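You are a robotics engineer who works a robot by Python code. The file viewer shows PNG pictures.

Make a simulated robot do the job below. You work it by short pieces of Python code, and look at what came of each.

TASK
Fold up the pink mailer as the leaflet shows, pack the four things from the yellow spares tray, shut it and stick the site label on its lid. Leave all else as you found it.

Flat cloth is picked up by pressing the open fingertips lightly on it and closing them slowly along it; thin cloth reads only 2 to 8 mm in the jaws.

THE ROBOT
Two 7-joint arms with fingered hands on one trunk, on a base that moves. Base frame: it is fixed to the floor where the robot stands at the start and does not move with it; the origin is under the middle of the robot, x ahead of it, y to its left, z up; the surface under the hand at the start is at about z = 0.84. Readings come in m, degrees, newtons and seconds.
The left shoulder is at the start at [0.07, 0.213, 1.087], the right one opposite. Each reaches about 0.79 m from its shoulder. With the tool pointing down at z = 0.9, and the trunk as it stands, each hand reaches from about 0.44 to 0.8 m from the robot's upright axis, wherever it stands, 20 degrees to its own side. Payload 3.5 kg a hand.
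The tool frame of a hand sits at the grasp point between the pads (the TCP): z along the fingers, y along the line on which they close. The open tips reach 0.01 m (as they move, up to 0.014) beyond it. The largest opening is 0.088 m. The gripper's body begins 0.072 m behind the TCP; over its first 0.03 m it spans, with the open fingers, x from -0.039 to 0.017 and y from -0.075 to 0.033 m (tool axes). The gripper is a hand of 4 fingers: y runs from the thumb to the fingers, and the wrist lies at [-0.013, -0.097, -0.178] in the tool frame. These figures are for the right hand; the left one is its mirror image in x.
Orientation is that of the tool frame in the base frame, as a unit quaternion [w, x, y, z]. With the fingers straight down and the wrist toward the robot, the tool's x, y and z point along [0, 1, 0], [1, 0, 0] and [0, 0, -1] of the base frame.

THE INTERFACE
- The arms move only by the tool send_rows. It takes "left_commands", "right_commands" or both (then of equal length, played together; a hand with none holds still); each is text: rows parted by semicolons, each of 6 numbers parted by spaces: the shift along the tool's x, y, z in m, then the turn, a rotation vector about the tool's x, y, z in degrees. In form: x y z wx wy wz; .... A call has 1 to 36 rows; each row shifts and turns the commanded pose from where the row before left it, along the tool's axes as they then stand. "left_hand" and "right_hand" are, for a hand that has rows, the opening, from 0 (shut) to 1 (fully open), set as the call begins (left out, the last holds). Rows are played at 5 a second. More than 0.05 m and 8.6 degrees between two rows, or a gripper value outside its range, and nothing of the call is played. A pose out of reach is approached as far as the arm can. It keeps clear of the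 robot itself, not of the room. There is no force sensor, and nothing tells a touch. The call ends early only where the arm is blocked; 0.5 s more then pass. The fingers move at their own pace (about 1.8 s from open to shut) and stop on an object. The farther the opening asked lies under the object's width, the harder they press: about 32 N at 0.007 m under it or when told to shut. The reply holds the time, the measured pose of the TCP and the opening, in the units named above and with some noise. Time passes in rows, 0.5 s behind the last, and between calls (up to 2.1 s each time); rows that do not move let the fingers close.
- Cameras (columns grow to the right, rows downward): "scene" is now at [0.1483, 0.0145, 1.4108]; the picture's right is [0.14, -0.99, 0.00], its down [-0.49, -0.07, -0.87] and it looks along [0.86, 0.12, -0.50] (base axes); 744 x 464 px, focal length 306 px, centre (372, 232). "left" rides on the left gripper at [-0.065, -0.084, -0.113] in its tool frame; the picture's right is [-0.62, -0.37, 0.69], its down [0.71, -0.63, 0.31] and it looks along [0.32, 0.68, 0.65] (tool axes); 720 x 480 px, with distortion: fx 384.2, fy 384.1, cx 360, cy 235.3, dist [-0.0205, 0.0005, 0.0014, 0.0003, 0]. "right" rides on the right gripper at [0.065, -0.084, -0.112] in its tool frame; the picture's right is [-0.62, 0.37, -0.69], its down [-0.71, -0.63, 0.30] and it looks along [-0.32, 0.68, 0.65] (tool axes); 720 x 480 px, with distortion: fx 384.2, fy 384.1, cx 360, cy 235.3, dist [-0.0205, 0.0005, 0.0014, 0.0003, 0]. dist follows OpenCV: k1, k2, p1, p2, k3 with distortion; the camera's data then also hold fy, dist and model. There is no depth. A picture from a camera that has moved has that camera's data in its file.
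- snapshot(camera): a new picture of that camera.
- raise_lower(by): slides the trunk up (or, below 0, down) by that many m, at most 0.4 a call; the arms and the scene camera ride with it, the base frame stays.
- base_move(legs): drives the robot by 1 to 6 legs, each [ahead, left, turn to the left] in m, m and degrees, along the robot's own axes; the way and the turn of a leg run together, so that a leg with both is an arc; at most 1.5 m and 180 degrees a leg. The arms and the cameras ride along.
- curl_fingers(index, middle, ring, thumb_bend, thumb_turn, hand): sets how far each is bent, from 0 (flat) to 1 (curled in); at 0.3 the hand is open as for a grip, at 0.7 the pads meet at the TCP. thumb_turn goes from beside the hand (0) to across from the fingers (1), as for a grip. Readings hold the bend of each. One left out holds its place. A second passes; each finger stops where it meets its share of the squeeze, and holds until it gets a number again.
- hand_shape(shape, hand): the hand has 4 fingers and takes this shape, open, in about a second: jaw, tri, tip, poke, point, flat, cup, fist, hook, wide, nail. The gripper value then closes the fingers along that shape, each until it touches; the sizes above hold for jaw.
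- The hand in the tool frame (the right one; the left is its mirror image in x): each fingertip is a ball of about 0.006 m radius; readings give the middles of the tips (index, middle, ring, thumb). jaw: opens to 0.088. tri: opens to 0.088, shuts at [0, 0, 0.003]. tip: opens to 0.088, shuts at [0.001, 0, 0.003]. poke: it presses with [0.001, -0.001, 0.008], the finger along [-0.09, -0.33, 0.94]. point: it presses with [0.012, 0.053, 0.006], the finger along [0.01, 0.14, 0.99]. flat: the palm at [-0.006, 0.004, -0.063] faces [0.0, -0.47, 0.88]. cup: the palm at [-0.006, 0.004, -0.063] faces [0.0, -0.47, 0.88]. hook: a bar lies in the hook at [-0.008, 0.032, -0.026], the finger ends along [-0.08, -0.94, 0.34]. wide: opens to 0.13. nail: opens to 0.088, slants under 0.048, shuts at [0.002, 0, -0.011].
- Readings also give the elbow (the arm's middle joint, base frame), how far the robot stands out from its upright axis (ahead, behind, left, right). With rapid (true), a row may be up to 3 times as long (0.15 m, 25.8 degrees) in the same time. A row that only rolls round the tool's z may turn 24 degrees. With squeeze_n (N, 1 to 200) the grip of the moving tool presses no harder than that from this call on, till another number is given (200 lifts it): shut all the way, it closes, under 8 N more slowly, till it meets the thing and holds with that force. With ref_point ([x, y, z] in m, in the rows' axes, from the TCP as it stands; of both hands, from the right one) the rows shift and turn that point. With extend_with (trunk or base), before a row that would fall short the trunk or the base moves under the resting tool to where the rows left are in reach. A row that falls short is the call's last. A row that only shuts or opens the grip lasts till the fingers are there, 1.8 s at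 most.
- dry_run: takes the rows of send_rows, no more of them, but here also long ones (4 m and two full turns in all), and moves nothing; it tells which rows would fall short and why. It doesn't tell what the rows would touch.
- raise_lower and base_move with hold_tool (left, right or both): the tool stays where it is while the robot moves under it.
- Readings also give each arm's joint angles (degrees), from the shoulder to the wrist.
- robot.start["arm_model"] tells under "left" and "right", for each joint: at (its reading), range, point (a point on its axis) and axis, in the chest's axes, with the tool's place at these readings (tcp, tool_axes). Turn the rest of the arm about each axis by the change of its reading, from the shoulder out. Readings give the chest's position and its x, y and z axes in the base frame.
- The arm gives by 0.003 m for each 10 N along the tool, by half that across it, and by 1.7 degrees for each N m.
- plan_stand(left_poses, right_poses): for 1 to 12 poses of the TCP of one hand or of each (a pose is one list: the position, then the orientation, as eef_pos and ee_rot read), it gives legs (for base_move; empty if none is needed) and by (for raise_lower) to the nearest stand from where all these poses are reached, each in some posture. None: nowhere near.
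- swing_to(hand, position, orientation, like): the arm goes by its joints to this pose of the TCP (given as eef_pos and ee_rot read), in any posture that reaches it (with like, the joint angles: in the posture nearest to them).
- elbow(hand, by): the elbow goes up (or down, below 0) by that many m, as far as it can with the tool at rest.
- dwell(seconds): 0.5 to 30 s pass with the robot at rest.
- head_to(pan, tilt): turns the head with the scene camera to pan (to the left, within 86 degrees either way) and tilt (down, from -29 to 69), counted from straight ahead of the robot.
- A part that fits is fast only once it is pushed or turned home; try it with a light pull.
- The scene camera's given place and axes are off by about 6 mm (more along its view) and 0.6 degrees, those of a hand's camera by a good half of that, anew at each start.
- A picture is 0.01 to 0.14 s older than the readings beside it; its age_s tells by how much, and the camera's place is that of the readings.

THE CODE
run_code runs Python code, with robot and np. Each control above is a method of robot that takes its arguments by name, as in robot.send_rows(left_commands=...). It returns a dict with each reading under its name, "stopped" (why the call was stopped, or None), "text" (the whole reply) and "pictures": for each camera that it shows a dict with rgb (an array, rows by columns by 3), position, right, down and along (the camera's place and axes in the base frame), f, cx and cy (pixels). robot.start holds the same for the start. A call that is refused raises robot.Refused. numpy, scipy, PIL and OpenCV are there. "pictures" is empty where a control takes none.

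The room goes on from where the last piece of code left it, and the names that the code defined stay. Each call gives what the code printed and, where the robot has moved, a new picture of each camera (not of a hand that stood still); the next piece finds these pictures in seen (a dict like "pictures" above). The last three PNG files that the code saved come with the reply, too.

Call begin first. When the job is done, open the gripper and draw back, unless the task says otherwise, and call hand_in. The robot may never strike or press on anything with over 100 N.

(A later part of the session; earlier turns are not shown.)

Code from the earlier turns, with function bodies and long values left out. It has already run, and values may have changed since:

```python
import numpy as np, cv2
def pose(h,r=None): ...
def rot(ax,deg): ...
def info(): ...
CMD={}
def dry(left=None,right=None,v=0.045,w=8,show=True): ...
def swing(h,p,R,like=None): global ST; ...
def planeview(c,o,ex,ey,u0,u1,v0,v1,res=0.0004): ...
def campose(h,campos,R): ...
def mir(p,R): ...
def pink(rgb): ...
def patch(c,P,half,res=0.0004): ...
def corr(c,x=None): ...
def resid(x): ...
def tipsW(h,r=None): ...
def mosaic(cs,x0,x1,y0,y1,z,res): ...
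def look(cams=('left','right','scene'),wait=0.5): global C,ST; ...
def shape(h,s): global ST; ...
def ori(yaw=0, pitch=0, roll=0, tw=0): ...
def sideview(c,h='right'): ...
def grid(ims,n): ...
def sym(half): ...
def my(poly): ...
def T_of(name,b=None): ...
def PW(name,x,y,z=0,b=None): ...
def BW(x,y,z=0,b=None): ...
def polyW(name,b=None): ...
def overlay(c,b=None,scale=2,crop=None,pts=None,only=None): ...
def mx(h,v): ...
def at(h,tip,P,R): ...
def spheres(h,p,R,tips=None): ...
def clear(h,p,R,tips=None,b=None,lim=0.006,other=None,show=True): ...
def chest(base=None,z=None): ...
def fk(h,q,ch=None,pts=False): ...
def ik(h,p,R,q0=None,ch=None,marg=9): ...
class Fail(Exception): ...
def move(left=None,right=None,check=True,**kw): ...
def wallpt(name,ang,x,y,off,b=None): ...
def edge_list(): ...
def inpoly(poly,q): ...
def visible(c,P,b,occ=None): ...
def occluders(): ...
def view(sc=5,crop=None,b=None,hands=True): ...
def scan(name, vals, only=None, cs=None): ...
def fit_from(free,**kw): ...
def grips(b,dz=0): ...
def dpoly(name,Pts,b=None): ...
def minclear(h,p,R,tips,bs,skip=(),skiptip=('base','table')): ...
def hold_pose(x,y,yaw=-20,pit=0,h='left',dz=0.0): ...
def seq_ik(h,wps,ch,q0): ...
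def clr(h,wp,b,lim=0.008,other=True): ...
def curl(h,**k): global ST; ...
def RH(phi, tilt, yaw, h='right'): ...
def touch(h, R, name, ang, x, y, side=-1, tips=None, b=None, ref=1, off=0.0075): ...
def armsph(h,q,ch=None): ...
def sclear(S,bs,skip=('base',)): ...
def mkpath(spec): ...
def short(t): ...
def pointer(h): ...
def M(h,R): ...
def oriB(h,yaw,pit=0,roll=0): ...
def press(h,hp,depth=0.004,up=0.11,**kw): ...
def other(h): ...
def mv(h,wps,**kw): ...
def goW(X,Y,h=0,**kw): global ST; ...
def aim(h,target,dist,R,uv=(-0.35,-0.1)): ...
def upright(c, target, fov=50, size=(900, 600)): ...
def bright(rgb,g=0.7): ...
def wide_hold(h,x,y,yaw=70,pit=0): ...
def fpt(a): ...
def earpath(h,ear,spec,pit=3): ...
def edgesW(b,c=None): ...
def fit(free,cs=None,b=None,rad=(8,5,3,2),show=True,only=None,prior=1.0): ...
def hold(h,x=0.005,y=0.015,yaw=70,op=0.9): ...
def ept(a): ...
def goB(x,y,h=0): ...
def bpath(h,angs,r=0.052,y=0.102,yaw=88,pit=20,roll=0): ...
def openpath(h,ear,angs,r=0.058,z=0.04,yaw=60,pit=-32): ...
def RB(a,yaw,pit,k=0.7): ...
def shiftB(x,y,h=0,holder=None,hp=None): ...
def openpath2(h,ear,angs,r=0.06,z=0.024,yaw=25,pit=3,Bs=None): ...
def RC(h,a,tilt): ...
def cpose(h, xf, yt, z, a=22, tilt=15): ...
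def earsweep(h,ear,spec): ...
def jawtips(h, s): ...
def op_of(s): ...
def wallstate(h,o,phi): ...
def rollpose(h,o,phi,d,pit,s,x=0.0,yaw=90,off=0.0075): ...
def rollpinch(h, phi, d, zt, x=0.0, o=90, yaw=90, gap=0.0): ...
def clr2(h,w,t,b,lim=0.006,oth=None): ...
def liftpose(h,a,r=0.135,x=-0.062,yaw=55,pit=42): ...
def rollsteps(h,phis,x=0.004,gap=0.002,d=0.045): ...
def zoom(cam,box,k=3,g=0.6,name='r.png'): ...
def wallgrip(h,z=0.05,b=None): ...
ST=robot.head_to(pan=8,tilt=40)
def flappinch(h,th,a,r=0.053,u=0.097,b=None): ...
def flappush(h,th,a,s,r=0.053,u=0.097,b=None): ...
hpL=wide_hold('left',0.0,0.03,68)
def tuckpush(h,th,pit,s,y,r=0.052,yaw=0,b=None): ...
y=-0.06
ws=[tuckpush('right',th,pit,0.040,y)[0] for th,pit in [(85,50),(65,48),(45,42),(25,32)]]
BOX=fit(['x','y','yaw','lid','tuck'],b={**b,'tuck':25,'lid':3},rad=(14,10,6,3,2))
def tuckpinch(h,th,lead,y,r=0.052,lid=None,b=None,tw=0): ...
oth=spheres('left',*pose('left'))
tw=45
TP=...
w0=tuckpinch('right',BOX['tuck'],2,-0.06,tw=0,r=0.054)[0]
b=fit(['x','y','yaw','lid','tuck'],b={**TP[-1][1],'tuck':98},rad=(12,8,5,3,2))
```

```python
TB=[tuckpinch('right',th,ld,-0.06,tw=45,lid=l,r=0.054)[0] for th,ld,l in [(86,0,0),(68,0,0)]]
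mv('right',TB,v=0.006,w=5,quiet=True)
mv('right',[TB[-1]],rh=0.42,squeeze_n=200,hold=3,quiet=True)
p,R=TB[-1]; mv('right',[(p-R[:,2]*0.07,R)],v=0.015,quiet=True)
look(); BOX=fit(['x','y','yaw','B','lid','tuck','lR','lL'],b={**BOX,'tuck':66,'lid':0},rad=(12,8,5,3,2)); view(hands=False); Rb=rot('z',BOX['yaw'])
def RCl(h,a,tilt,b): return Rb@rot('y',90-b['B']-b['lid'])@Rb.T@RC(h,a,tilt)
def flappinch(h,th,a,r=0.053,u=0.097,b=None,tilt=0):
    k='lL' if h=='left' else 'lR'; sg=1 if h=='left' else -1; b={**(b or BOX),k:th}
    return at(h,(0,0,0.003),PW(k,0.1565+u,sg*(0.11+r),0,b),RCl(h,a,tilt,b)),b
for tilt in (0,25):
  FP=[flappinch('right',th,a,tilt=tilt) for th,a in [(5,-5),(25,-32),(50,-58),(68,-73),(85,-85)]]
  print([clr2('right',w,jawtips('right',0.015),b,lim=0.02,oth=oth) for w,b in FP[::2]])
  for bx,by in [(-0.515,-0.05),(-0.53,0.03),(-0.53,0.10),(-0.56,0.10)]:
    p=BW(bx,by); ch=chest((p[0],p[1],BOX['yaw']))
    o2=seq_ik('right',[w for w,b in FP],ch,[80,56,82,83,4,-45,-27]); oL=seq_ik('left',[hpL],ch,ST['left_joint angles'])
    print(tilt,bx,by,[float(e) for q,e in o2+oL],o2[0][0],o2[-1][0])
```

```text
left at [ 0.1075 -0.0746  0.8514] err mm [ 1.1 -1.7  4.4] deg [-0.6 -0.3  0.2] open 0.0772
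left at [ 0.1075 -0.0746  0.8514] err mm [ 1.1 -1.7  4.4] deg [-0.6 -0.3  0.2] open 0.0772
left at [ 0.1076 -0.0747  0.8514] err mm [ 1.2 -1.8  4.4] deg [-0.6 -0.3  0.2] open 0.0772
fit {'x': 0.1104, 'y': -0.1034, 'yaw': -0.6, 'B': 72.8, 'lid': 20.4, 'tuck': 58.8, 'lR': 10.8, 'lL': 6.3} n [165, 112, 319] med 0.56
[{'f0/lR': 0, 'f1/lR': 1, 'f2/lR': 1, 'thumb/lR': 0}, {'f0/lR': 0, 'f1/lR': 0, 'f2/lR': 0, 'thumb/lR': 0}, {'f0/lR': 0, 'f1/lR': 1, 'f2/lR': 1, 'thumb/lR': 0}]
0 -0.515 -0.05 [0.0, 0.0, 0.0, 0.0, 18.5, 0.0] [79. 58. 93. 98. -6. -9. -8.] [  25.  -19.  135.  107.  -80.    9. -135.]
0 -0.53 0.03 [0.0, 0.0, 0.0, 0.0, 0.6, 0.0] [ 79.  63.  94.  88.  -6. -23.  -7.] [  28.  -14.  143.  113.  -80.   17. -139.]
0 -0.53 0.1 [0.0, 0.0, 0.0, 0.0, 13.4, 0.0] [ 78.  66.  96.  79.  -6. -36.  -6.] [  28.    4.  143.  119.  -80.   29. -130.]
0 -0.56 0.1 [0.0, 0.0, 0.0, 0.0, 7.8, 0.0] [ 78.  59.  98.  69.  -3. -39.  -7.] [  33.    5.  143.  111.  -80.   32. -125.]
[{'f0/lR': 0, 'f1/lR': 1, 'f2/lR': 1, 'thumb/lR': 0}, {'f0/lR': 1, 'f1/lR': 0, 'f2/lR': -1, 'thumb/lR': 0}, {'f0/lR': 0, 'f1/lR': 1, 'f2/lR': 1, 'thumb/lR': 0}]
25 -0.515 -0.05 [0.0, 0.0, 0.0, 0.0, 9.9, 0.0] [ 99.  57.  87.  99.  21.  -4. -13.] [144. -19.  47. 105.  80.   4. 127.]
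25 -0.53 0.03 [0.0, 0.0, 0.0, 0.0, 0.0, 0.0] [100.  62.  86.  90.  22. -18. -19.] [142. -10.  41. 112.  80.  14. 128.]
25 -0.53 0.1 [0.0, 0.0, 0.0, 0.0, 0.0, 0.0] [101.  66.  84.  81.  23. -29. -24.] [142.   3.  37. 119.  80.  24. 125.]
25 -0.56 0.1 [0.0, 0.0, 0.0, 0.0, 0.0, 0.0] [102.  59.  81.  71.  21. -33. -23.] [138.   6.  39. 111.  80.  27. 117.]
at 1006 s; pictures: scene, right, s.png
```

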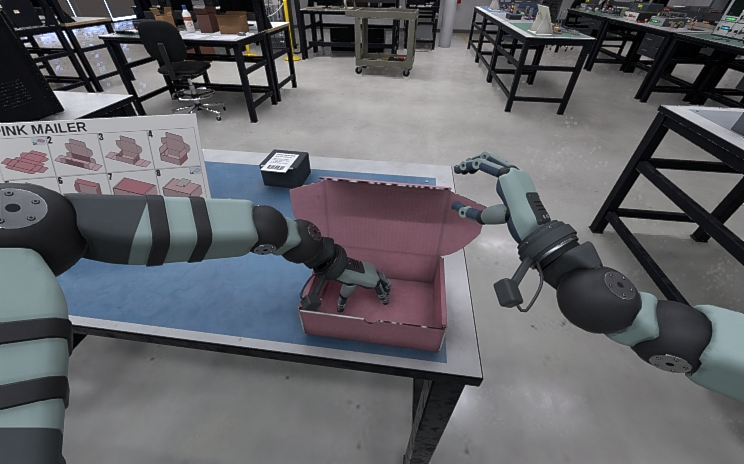

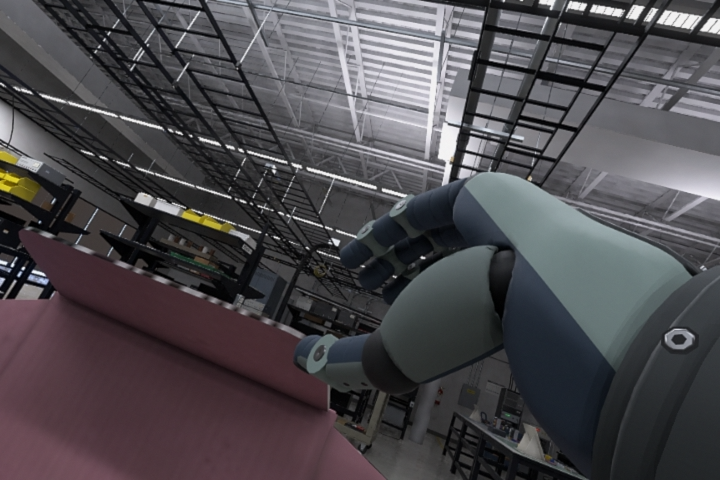

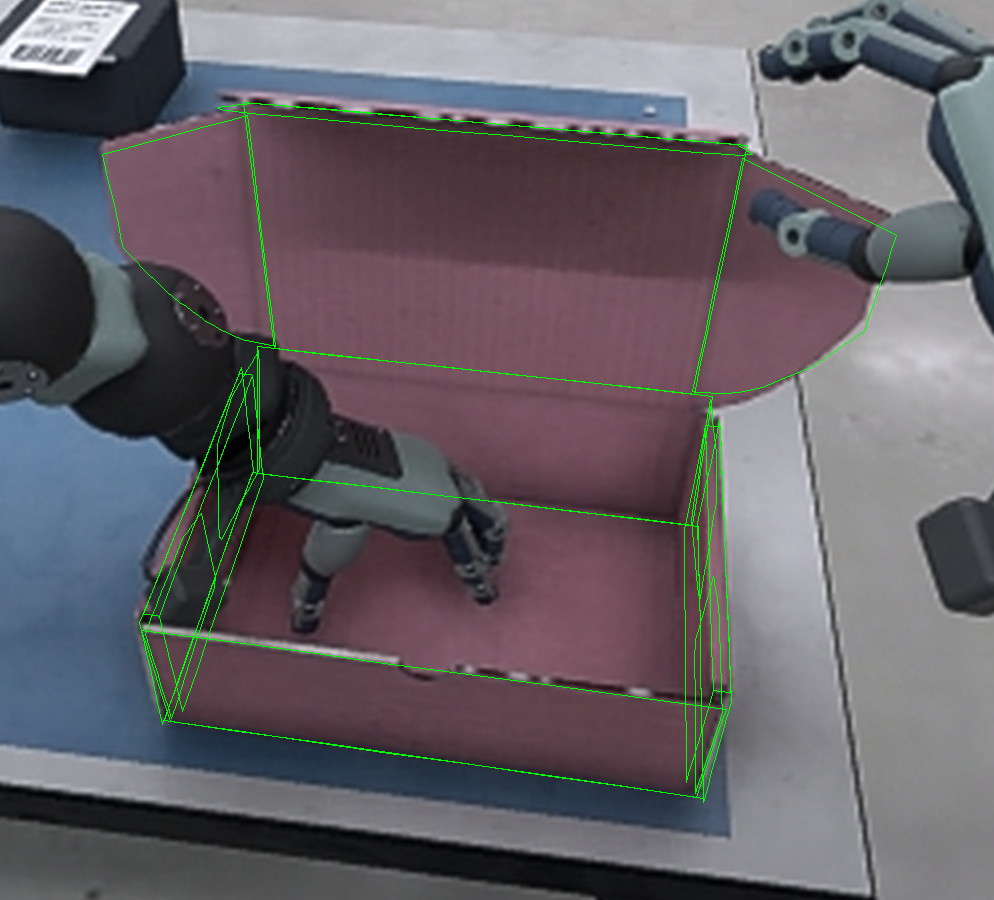

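```python
BOX.update(B=85.5,lid=2,tuck=64,lR=5,lL=2.6,y=-0.1015)
p,R=CMD['right']; mv('right',[(p+Rb@[-0.04,-0.07,-0.02],R),(BW(0.06,-0.27,0.185),RCl('right',-5,20,BOX))],quiet=True)
shiftB(-0.53,0.02,holder='left',hp=wide_hold('left',0.0,0.035,72))
ST=robot.head_to(pan=0,tilt=40)
look(); BOX=fit(['x','y','yaw','lid','tuck','lR','lL']); BOX=fit(['x','y','yaw','B','lid','tuck','lR','lL'],rad=(3,2)); view(); Rb=rot('z',BOX['yaw'])
FP=[flappinch('right',th,a,tilt=20) for th,a in [(BOX['lR'],-6),(25,-32),(50,-58),(66,-72),(82,-82)]]
r=dry(None,[w for w,b in FP],show=False); print(short(r['text']))
oth=spheres('left',*pose('left')); print([clr2('right',w,jawtips('right',0.015),b,lim=0.02,oth=oth) for w,b in FP[::2]])
```

```text
base None [0.71, 0.9765, -98.0]
baseW [-0.4213 -0.0671 -0.3   ]
left at [ 0.1064 -0.0691  0.8525] err mm [ 0.4 -1.1  5.5] deg [-0.5 -0.6 -0.2] open 0.0792
fit {'x': 0.1109, 'y': -0.1031, 'yaw': -0.6, 'lid': 3.1, 'tuck': 72.0, 'lR': -1.6, 'lL': 1.4} n [161, 226, 379] med 0.55
fit {'x': 0.1111, 'y': -0.103, 'yaw': -0.3, 'B': 87.4, 'lid': 0.3, 'tuck': 73.1, 'lR': -1.6, 'lL': -1.3} n [155, 229, 380] med 0.53
every row is in reach
[{'f0/lR': 1, 'f1/lR': 0, 'f2/lR': -1, 'thumb/lR': 0}, {'f0/lR': 1, 'f1/lR': 0, 'f2/lR': -1, 'thumb/lR': 0}, {'f0/lR': 0, 'f1/lR': 1, 'f2/lR': 1, 'thumb/lR': 0}]
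at 1017 s; pictures: scene, right, left, s.png, h.png
```

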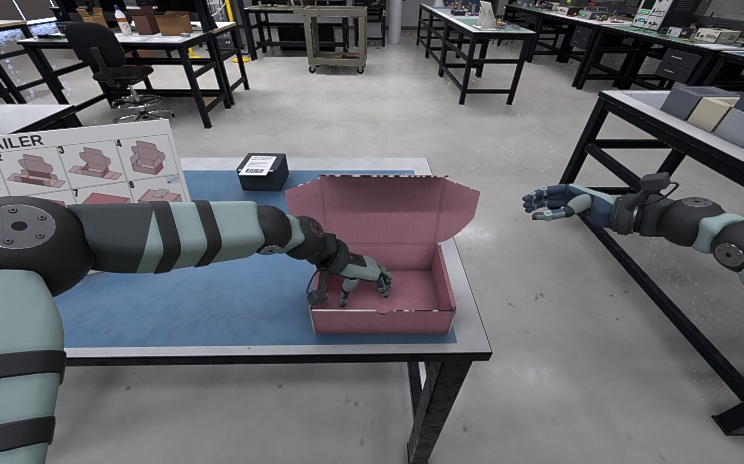

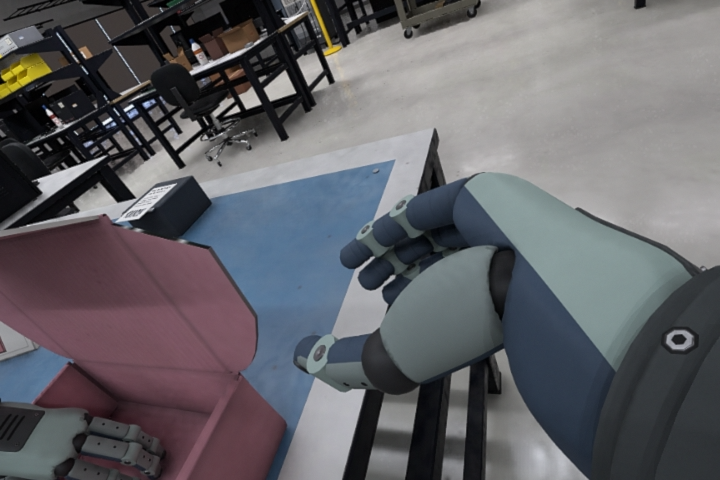

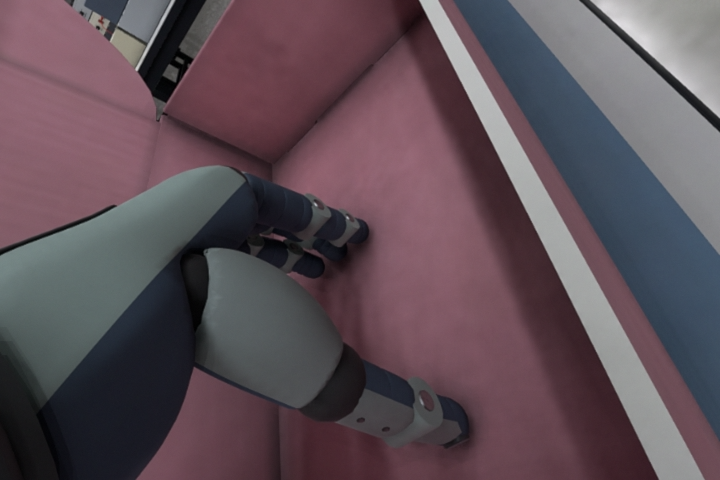

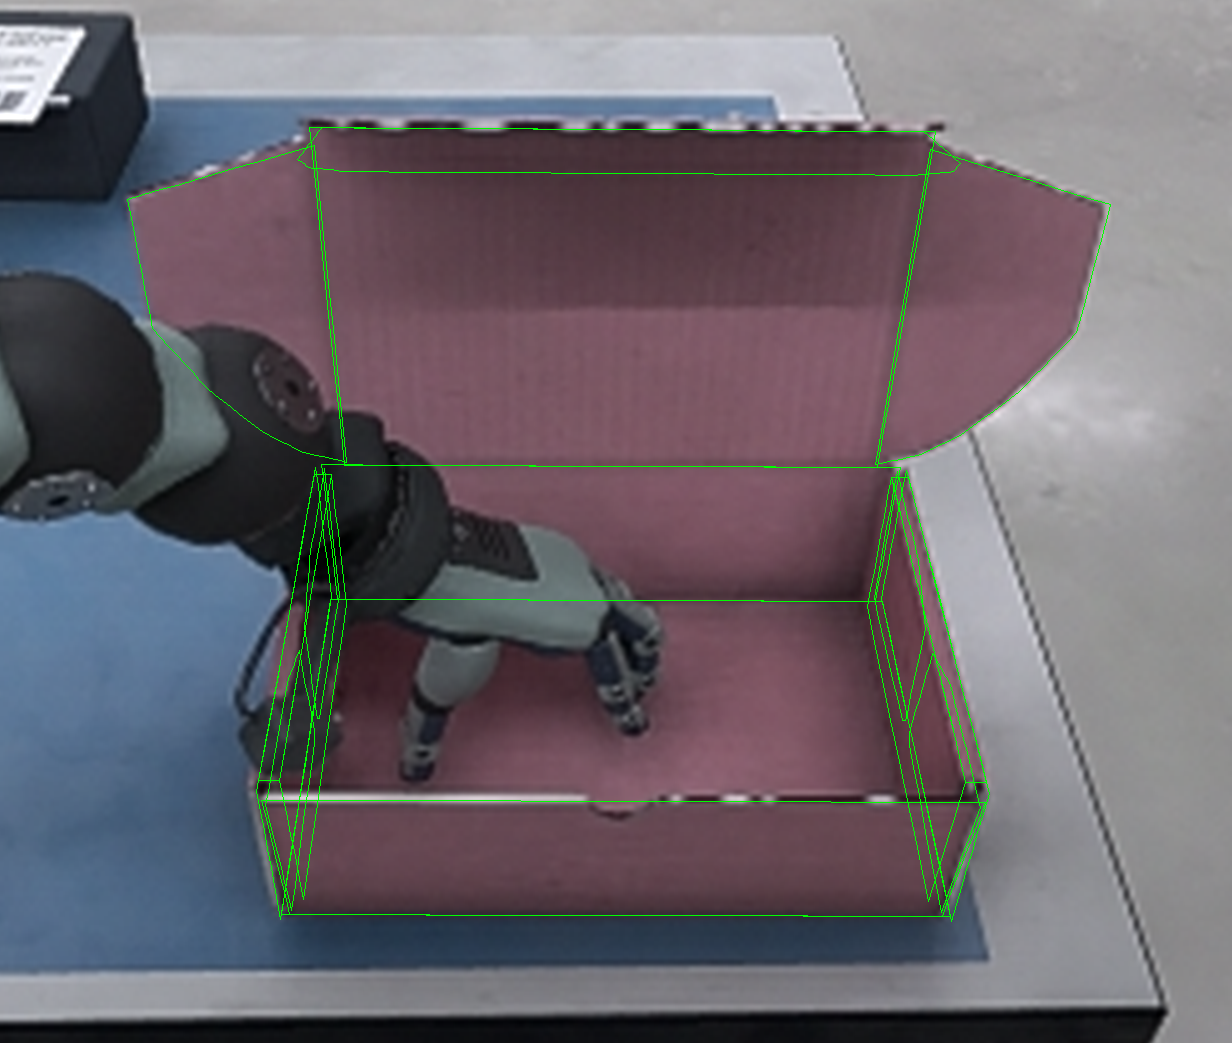

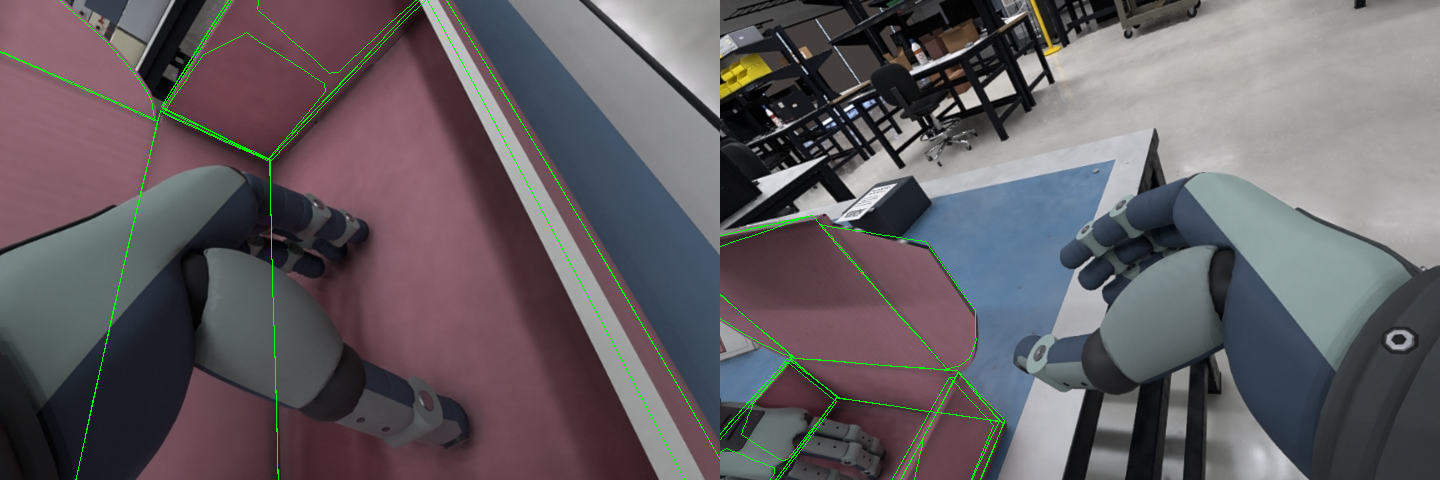

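```python
BOX.update(tuck=63,B=85.8,lid=1,lR=3,lL=2)
BOX=fit(['x','y','yaw','lid','lR','lL'],rad=(3,2)); Rb=rot('z',BOX['yaw'])
FP=[flappinch('right',th,a,tilt=20) for th,a in [(BOX['lR'],-6),(25,-32),(50,-58),(66,-72),(82,-82)]]
w0=FP[0][0]; pre=(w0[0]-w0[1][:,2]*0.04,w0[1])
mv('right',[pre],quiet=True); mv('right',[w0],v=0.01)
mv('right',[w0],rh=0.0,hold=4,squeeze_n=12,quiet=True)
mv('right',[w for w,b in FP[1:]],v=0.005,w=4)
look(); b=fit(['x','y','yaw','lid','lR'],b=FP[-1][1],rad=(12,8,5,3,2)); view(b=b); info()
```

```text
fit {'x': 0.1109, 'y': -0.1031, 'yaw': -0.4, 'lid': 2.9, 'lR': -1.8, 'lL': 0.4} n [156, 217, 314] med 0.54
left at [ 0.1067 -0.0664  0.8522] err mm [0.6 1.6 5.2] deg [-0.7 -0.7 -0.1] open 0.0787
left at [ 0.1062 -0.0671  0.8519] err mm [0.2 0.9 4.9] deg [-0.8 -0.7 -0.2] open 0.0788
right at [ 0.1953 -0.2678  1.021 ] err mm [-2.1  1.7  0.7] deg [ 0.1 -0.2 -0.1] open 0.0351
left at [ 0.1055 -0.068   0.8533] err mm [-0.6  0.   6.3] deg [-0.7 -0.7 -0.2] open 0.0794
left at [ 0.1049 -0.0677  0.8529] err mm [-1.1  0.3  5.9] deg [-0.5 -0.5 -0.2] open 0.0748
right at [ 0.1406 -0.2188  1.0228] err mm [-0.6  2.3  1.3] deg [ 0.  -0.1 -0. ] open 0.0
fit {'x': 0.1109, 'y': -0.1026, 'yaw': -0.9, 'lid': 5.4, 'lR': 87.5} n [180, 110, 102] med 0.61
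t 1027.6 base [-0.4213 -0.0671 -0.3   ] chest z 1.0452 stopped None
left [ 0.1051 -0.0675  0.853 ] x [0.96 0.3  0.01] y [ 0.3  -0.96  0.01] z [ 0.01 -0.01 -1.  ] open 0.0739 jaw J [119.5, 19.6, 48.5, 92.0, 17.1, -22.0, -75.2] elb [-0.09  0.22  1.17]
right [ 0.1397 -0.2189  1.0229] x [0.36 0.04 0.93] y [ 0.13 -0.99 -0.  ] z [ 0.92  0.12 -0.36] open 0.0 jaw J [142.8, -4.2, 45.3, 115.9, 84.2, 17.6, 126.1] elb [-0.16 -0.24  1.26]
at 1028 s; pictures: scene, right, left, s.png, h.png
```

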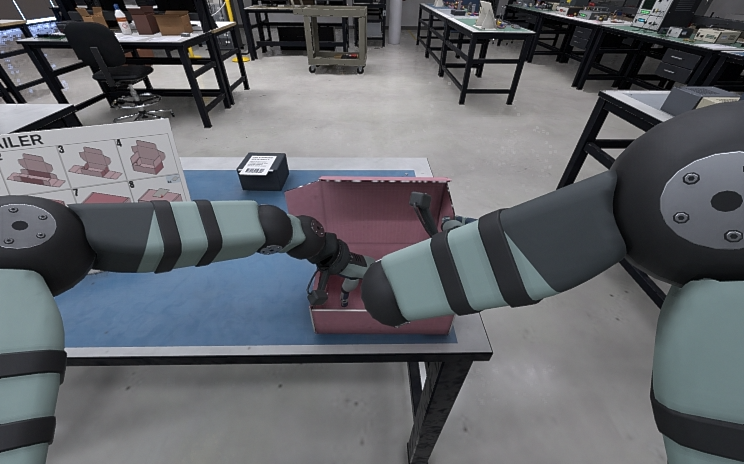

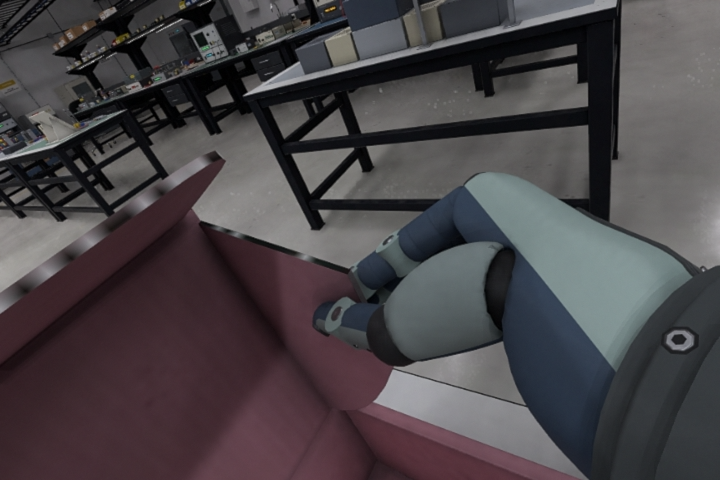

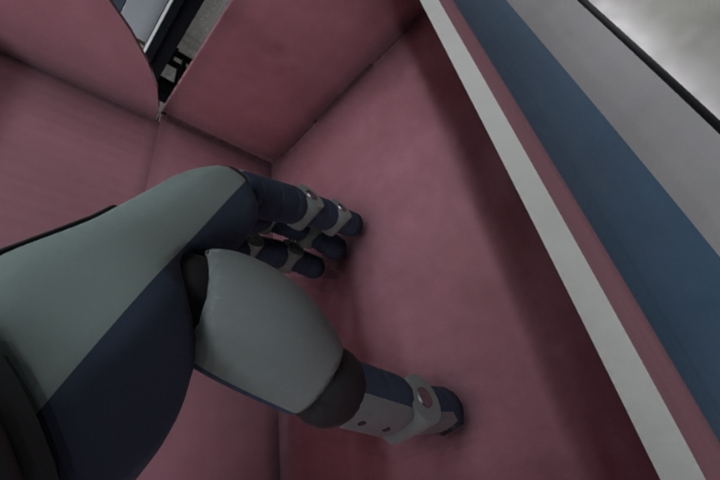

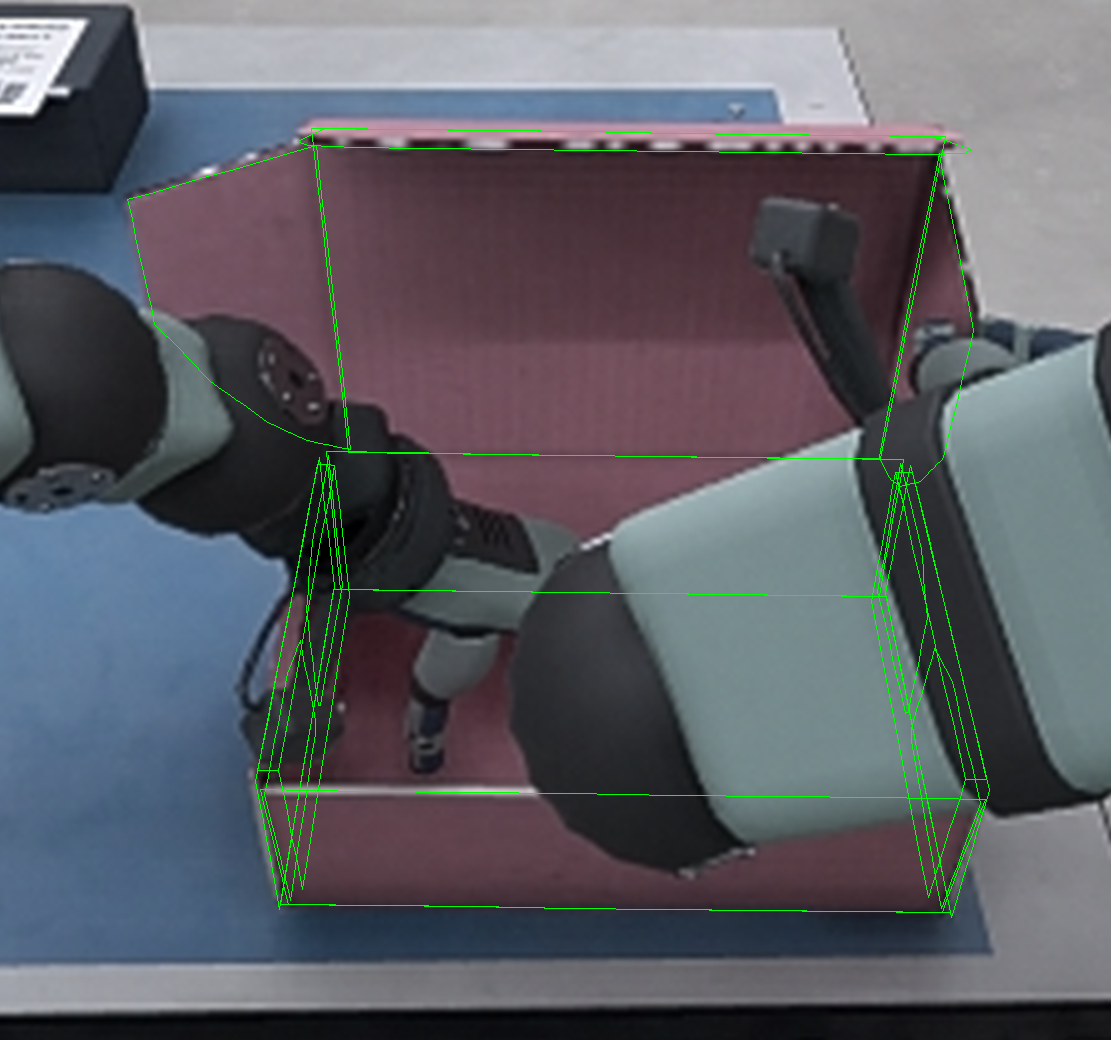

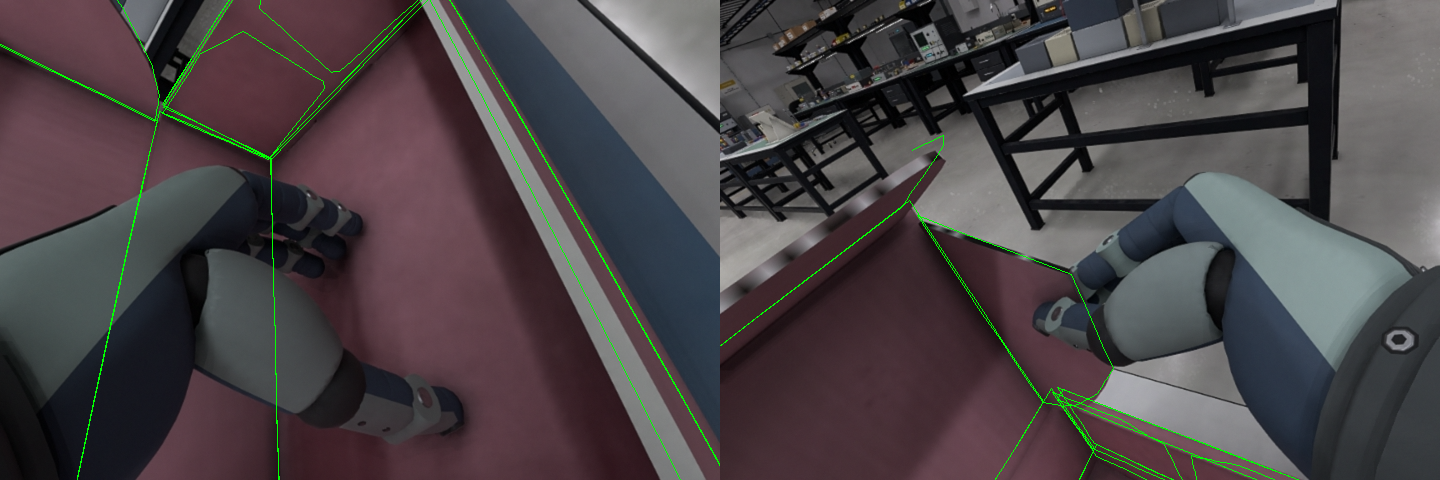

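```python
ws=[flappinch('right',th,a,tilt=20)[0] for th,a in [(66,-66),(48,-48)]]
mv('right',ws,v=0.006,w=5,quiet=True)
mv('right',[ws[-1]],rh=0.43,squeeze_n=200,hold=3,quiet=True)
p,R=ws[-1]; mv('right',[(p-R[:,2]*0.045,R)],v=0.012,quiet=True)
def lpose(h,back,yt,u=0.097,a=22,tilt=10,b=None):
    # finger tips 'back' behind the lid's mid plane, thumb tip at |y|=yt, u along the lid
    b=b or BOX; R=RCl(h,a,tilt,b); t=np.array(ST[h+'_fingertips']); p0,Rp=T_of('lid',b); sg=1 if h=='left' else -1
    Rl=Rp.T@R; f=t[:3]@Rl.T; th=Rl@t[3]
    q=np.array([0.1565+u-th[0],sg*yt-th[1],-back-f[:,2].max()])
    return p0+Rp@q,R
mv('right',[(p-R[:,2]*0.045+Rb@[0.0,-0.025,0],RCl('right',-15,15,BOX)),lpose('right',0.014,0.20)],quiet=True)
look(); BOX=fit(['x','y','yaw','lid','lR','tuck'],b={**BOX,'lR':48,'lid':3,'tuck':65},rad=(12,8,5,3,2)); view(); Rb=rot('z',BOX['yaw'])
oth=spheres('left',*pose('left'))
for bk,yt,e in [(0.014,0.19,48),(0.014,0.16,50),(0.012,0.135,70),(0.009,0.117,90),(0.0075,0.10,115),(0.0075,0.089,129)]:
    w=lpose('right',bk,yt); print(yt,clr('right',w,{**BOX,'lR':e}))
```

```text
left at [ 0.1054 -0.0685  0.853 ] err mm [-0.6 -0.5  6. ] deg [-0.7 -0.7 -0.4] open 0.0724
left at [ 0.1053 -0.0679  0.853 ] err mm [-0.7  0.1  6. ] deg [-0.9 -0.8 -0.4] open 0.0809
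left at [ 0.1054 -0.0682  0.8528] err mm [-0.7 -0.2  5.8] deg [-0.9 -0.8 -0.4] open 0.0806
left at [ 0.1051 -0.0683  0.8529] err mm [-0.9 -0.3  5.9] deg [-0.7 -0.7 -0.4] open 0.077
fit {'x': 0.1123, 'y': -0.1031, 'yaw': -0.5, 'lid': 3.2, 'lR': 51.6, 'tuck': 66.4} n [147, 242, 394] med 0.53
0.19 {}
0.16 {}
0.135 {'f0/lid': 5, 'f1/lid': 8, 'f0/lR': 6, 'thumb/lR': 4}
0.117 {'f0/lid': 2, 'f1/lid': 3, 'f2/lid': 5, 'f1/lR': 8, 'f2/lR': 6, 'thumb/lR': 0}
0.1 {'f0/lid': 1, 'f1/lid': 2, 'f2/lid': 4, 'thumb/lR': 0}
0.089 {'f0/lid': 1, 'f1/lid': 2, 'f2/lid': 4, 'thumb/lR': 0}
at 1037 s; pictures: scene, right, left, s.png, h.png
```

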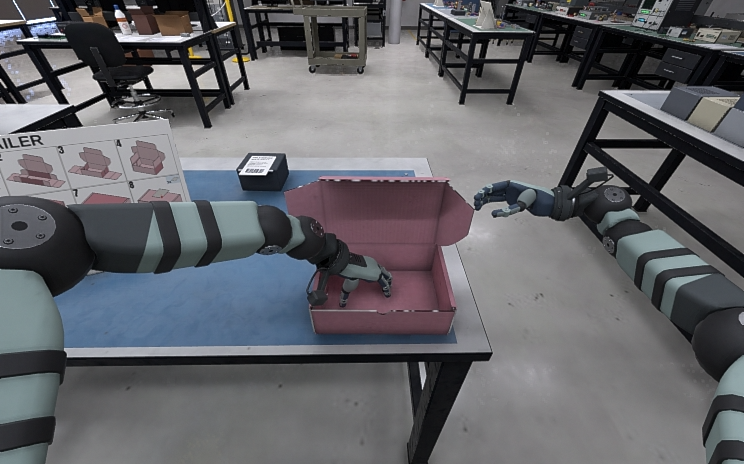

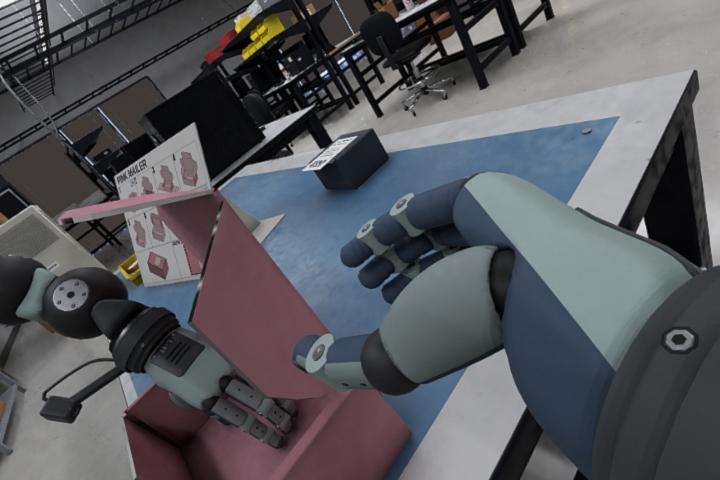

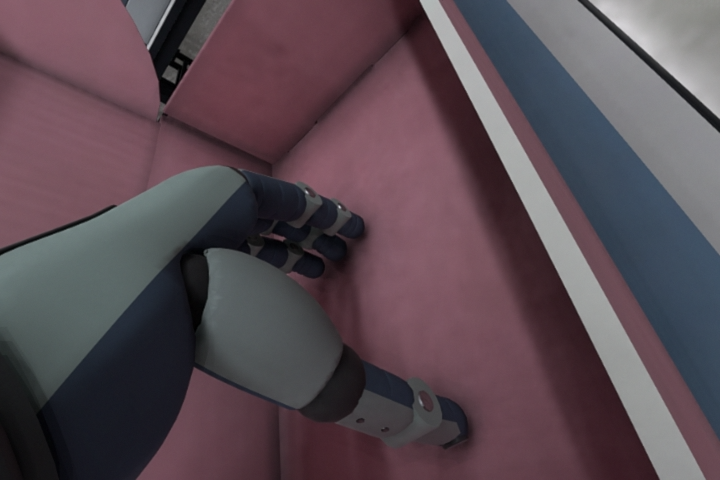

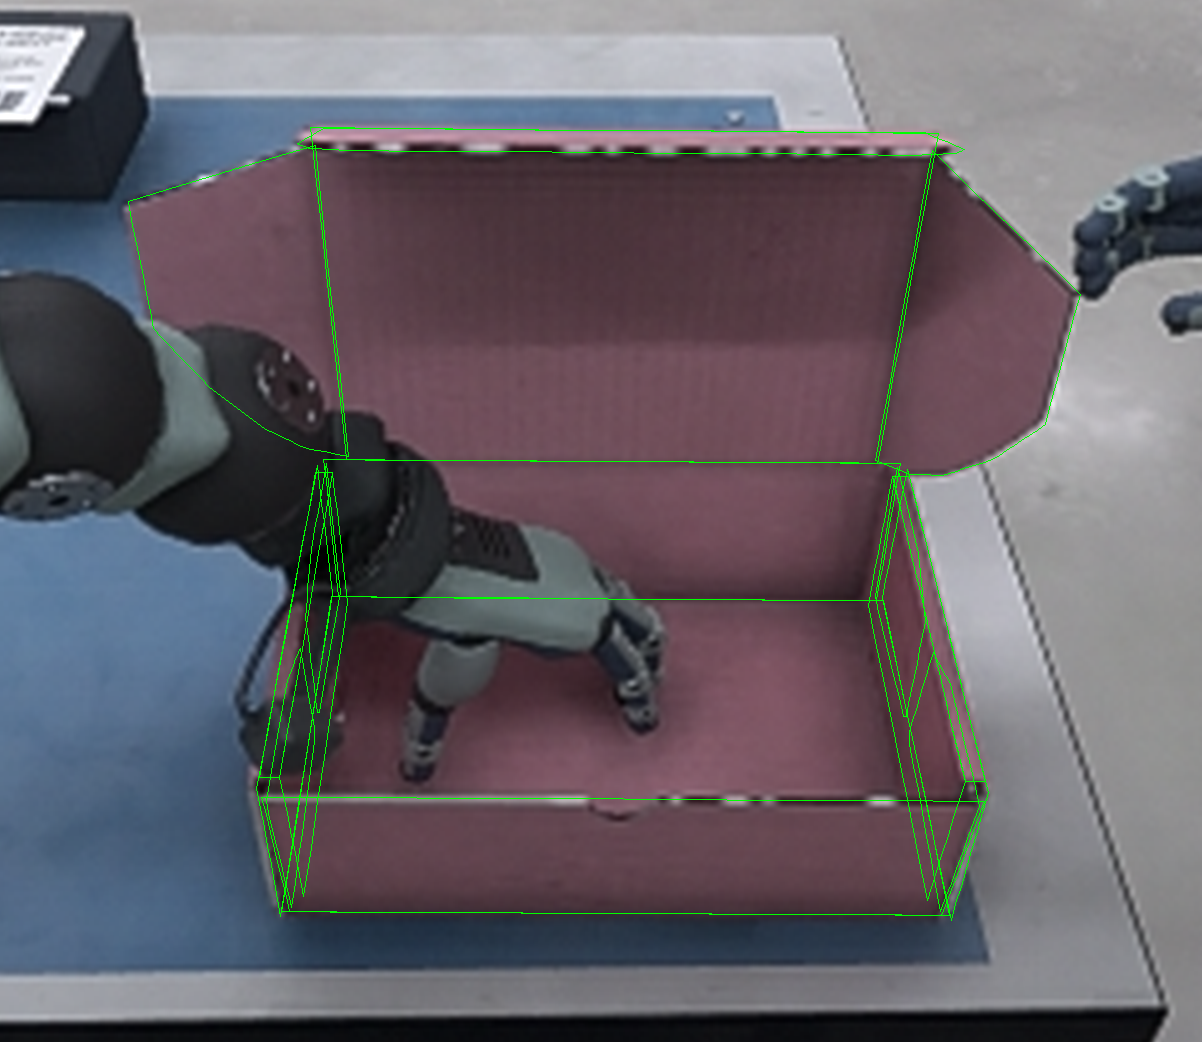

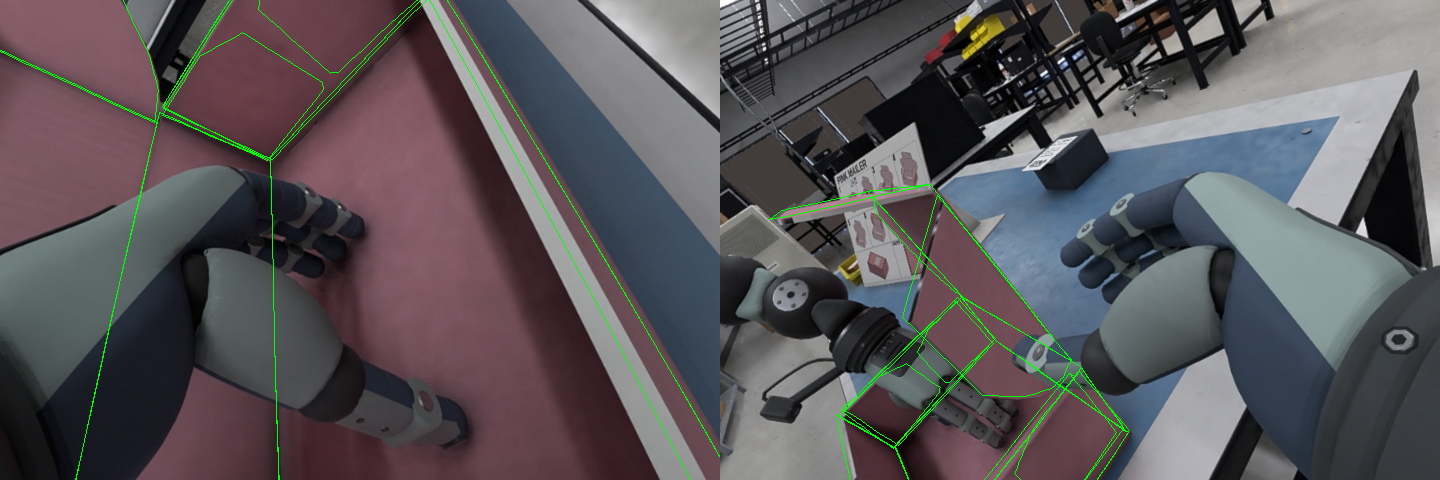

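```python
BOX['x']=0.1115
def overbend(h,yend,th0,pre=True):
    global BOX
    k='lL' if h=='left' else 'lR'
    ws=[lpose(h,bk,yt) for bk,yt in [(0.014,0.19),(0.013,0.16),(0.011,0.135),(0.009,0.117),(0.0075,0.10),(0.0075,yend)]]
    mv(h,ws[:2],v=0.015,quiet=True); mv(h,ws[2:5],v=0.006,quiet=True); mv(h,ws[5:],v=0.004,quiet=True)
    look(); b=fit(['x','y','yaw','lid',k],b={**BOX,k:th0},rad=(12,8,5,3,2))
    mv(h,[lpose(h,0.0075,0.127)],v=0.005,quiet=True); mv(h,[lpose(h,0.014,0.135),lpose(h,0.014,0.18)],v=0.01,quiet=True)
    look(); BOX=fit(['x','y','yaw','lid',k,'tuck'],b={**b,k:88},rad=(12,8,5,3,2)); view()
overbend('right',0.091,126)
```

```text
left at [ 0.1054 -0.0681  0.8529] err mm [-0.7 -0.1  5.9] deg [-0.7 -0.7 -0.3] open 0.0723
left at [ 0.1076 -0.0692  0.8516] err mm [ 1.6 -1.2  4.6] deg [-0.7 -0.7 -0.3] open 0.0731
left at [ 0.1076 -0.0689  0.8516] err mm [ 1.6 -0.9  4.6] deg [-0.7 -0.7 -0.3] open 0.0743
fit {'x': 0.1123, 'y': -0.1032, 'yaw': -0.3, 'lid': 3.4, 'lR': 119.4} n [159, 105, 400] med 0.50
left at [ 0.1073 -0.0688  0.853 ] err mm [ 1.3 -0.8  6. ] deg [-0.7 -0.7 -0.2] open 0.0781
left at [ 0.1072 -0.069   0.8529] err mm [ 1.2 -1.   5.9] deg [-0.7 -0.7 -0.3] open 0.0771
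fit {'x': 0.1123, 'y': -0.1029, 'yaw': -0.5, 'lid': 3.4, 'lR': 81.8, 'tuck': 66.3} n [158, 232, 407] med 0.50
at 1048 s; pictures: scene, right, s.png, h.png
```

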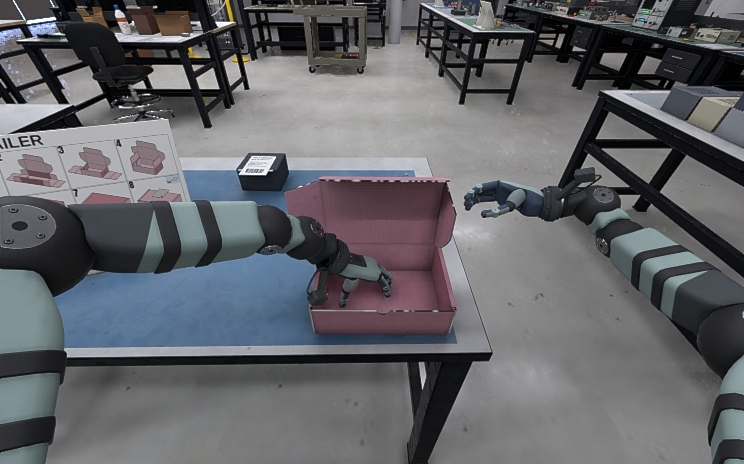

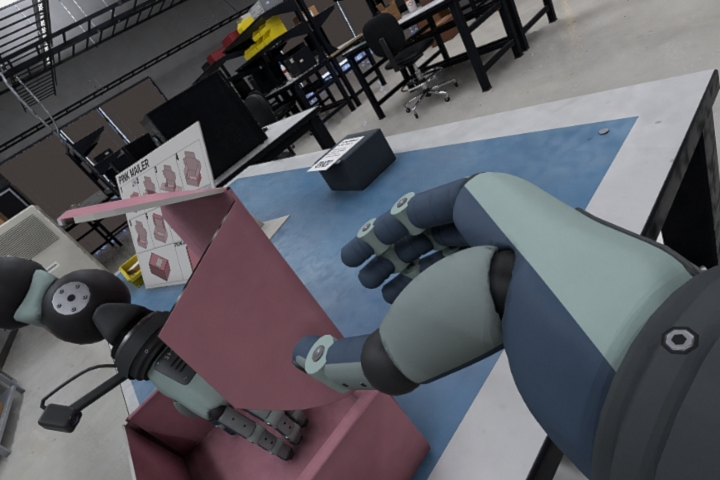

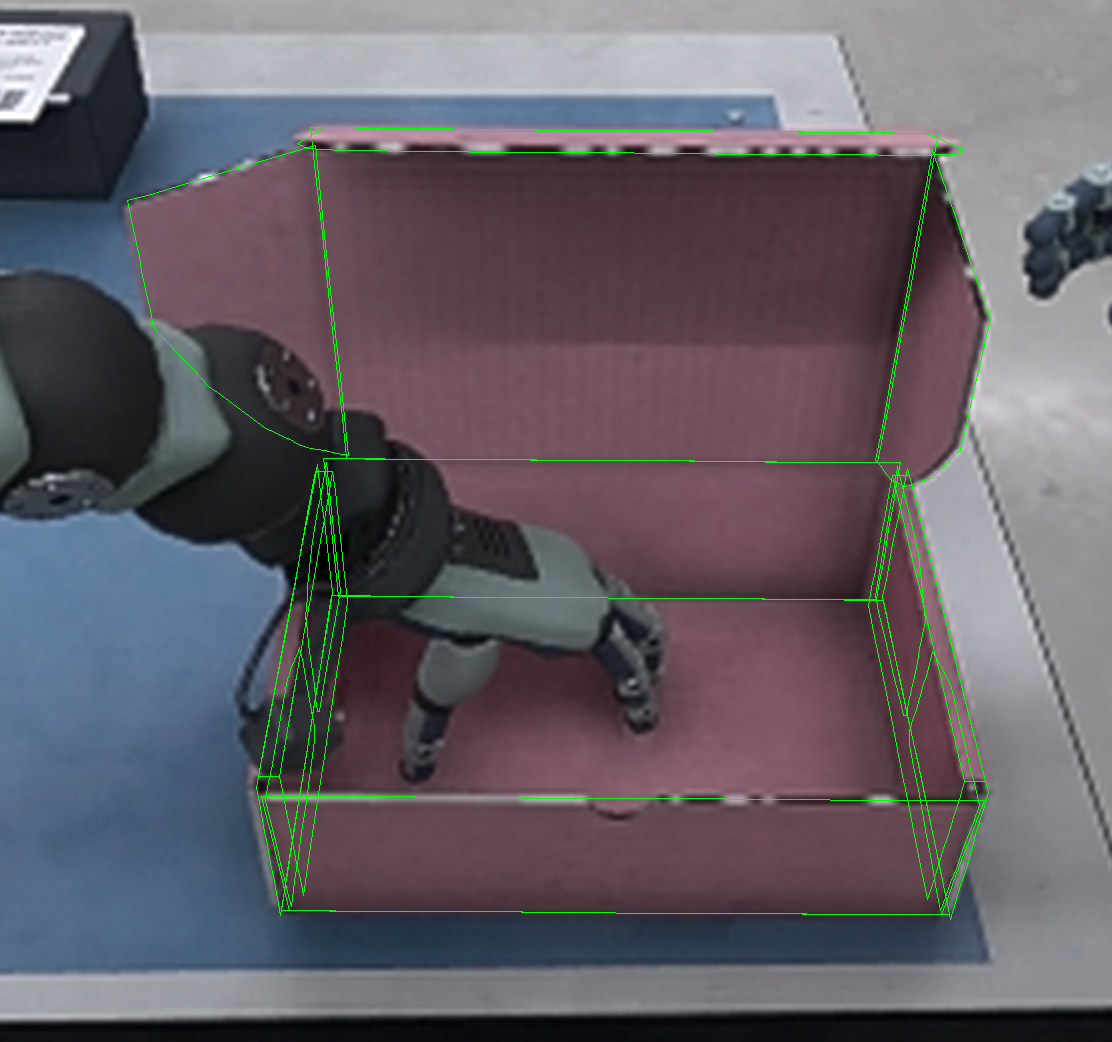

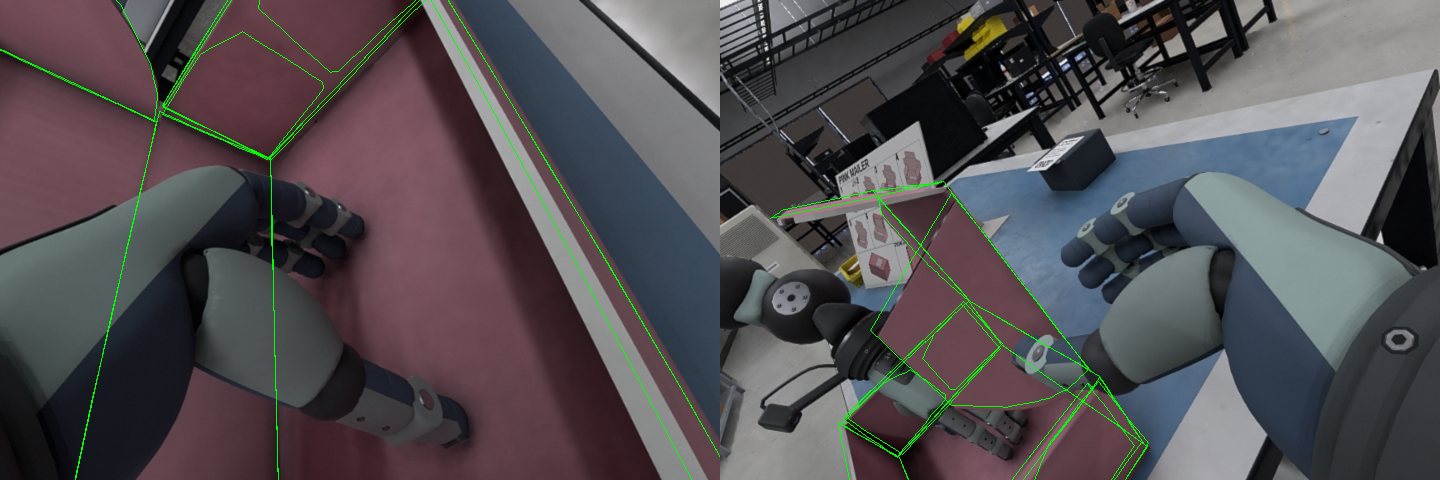

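```python
overbend('right',0.083,127)
```

```text
left at [ 0.107  -0.0691  0.8534] err mm [ 1.  -1.1  6.4] deg [-0.7 -0.7 -0.3] open 0.0748
left at [ 0.1068 -0.068   0.8521] err mm [ 0.7 -0.   5.1] deg [-0.7 -0.7 -0.2] open 0.0729
left at [ 0.1067 -0.0682  0.8521] err mm [ 0.7 -0.2  5.1] deg [-0.7 -0.7 -0.2] open 0.0761
fit {'x': 0.1124, 'y': -0.1032, 'yaw': -0.3, 'lid': 3.0, 'lR': 126.7} n [152, 85, 376] med 0.51
left at [ 0.1065 -0.0678  0.852 ] err mm [0.4 0.1 5. ] deg [-0.7 -0.7 -0.3] open 0.0796
left at [ 0.1066 -0.0677  0.8522] err mm [0.6 0.3 5.2] deg [-0.9 -0.8 -0.4] open 0.0774
fit {'x': 0.1123, 'y': -0.1029, 'yaw': -0.4, 'lid': 4.1, 'lR': 89.9, 'tuck': 65.7} n [155, 236, 401] med 0.51
at 1060 s; pictures: scene, s.png, h.png
```

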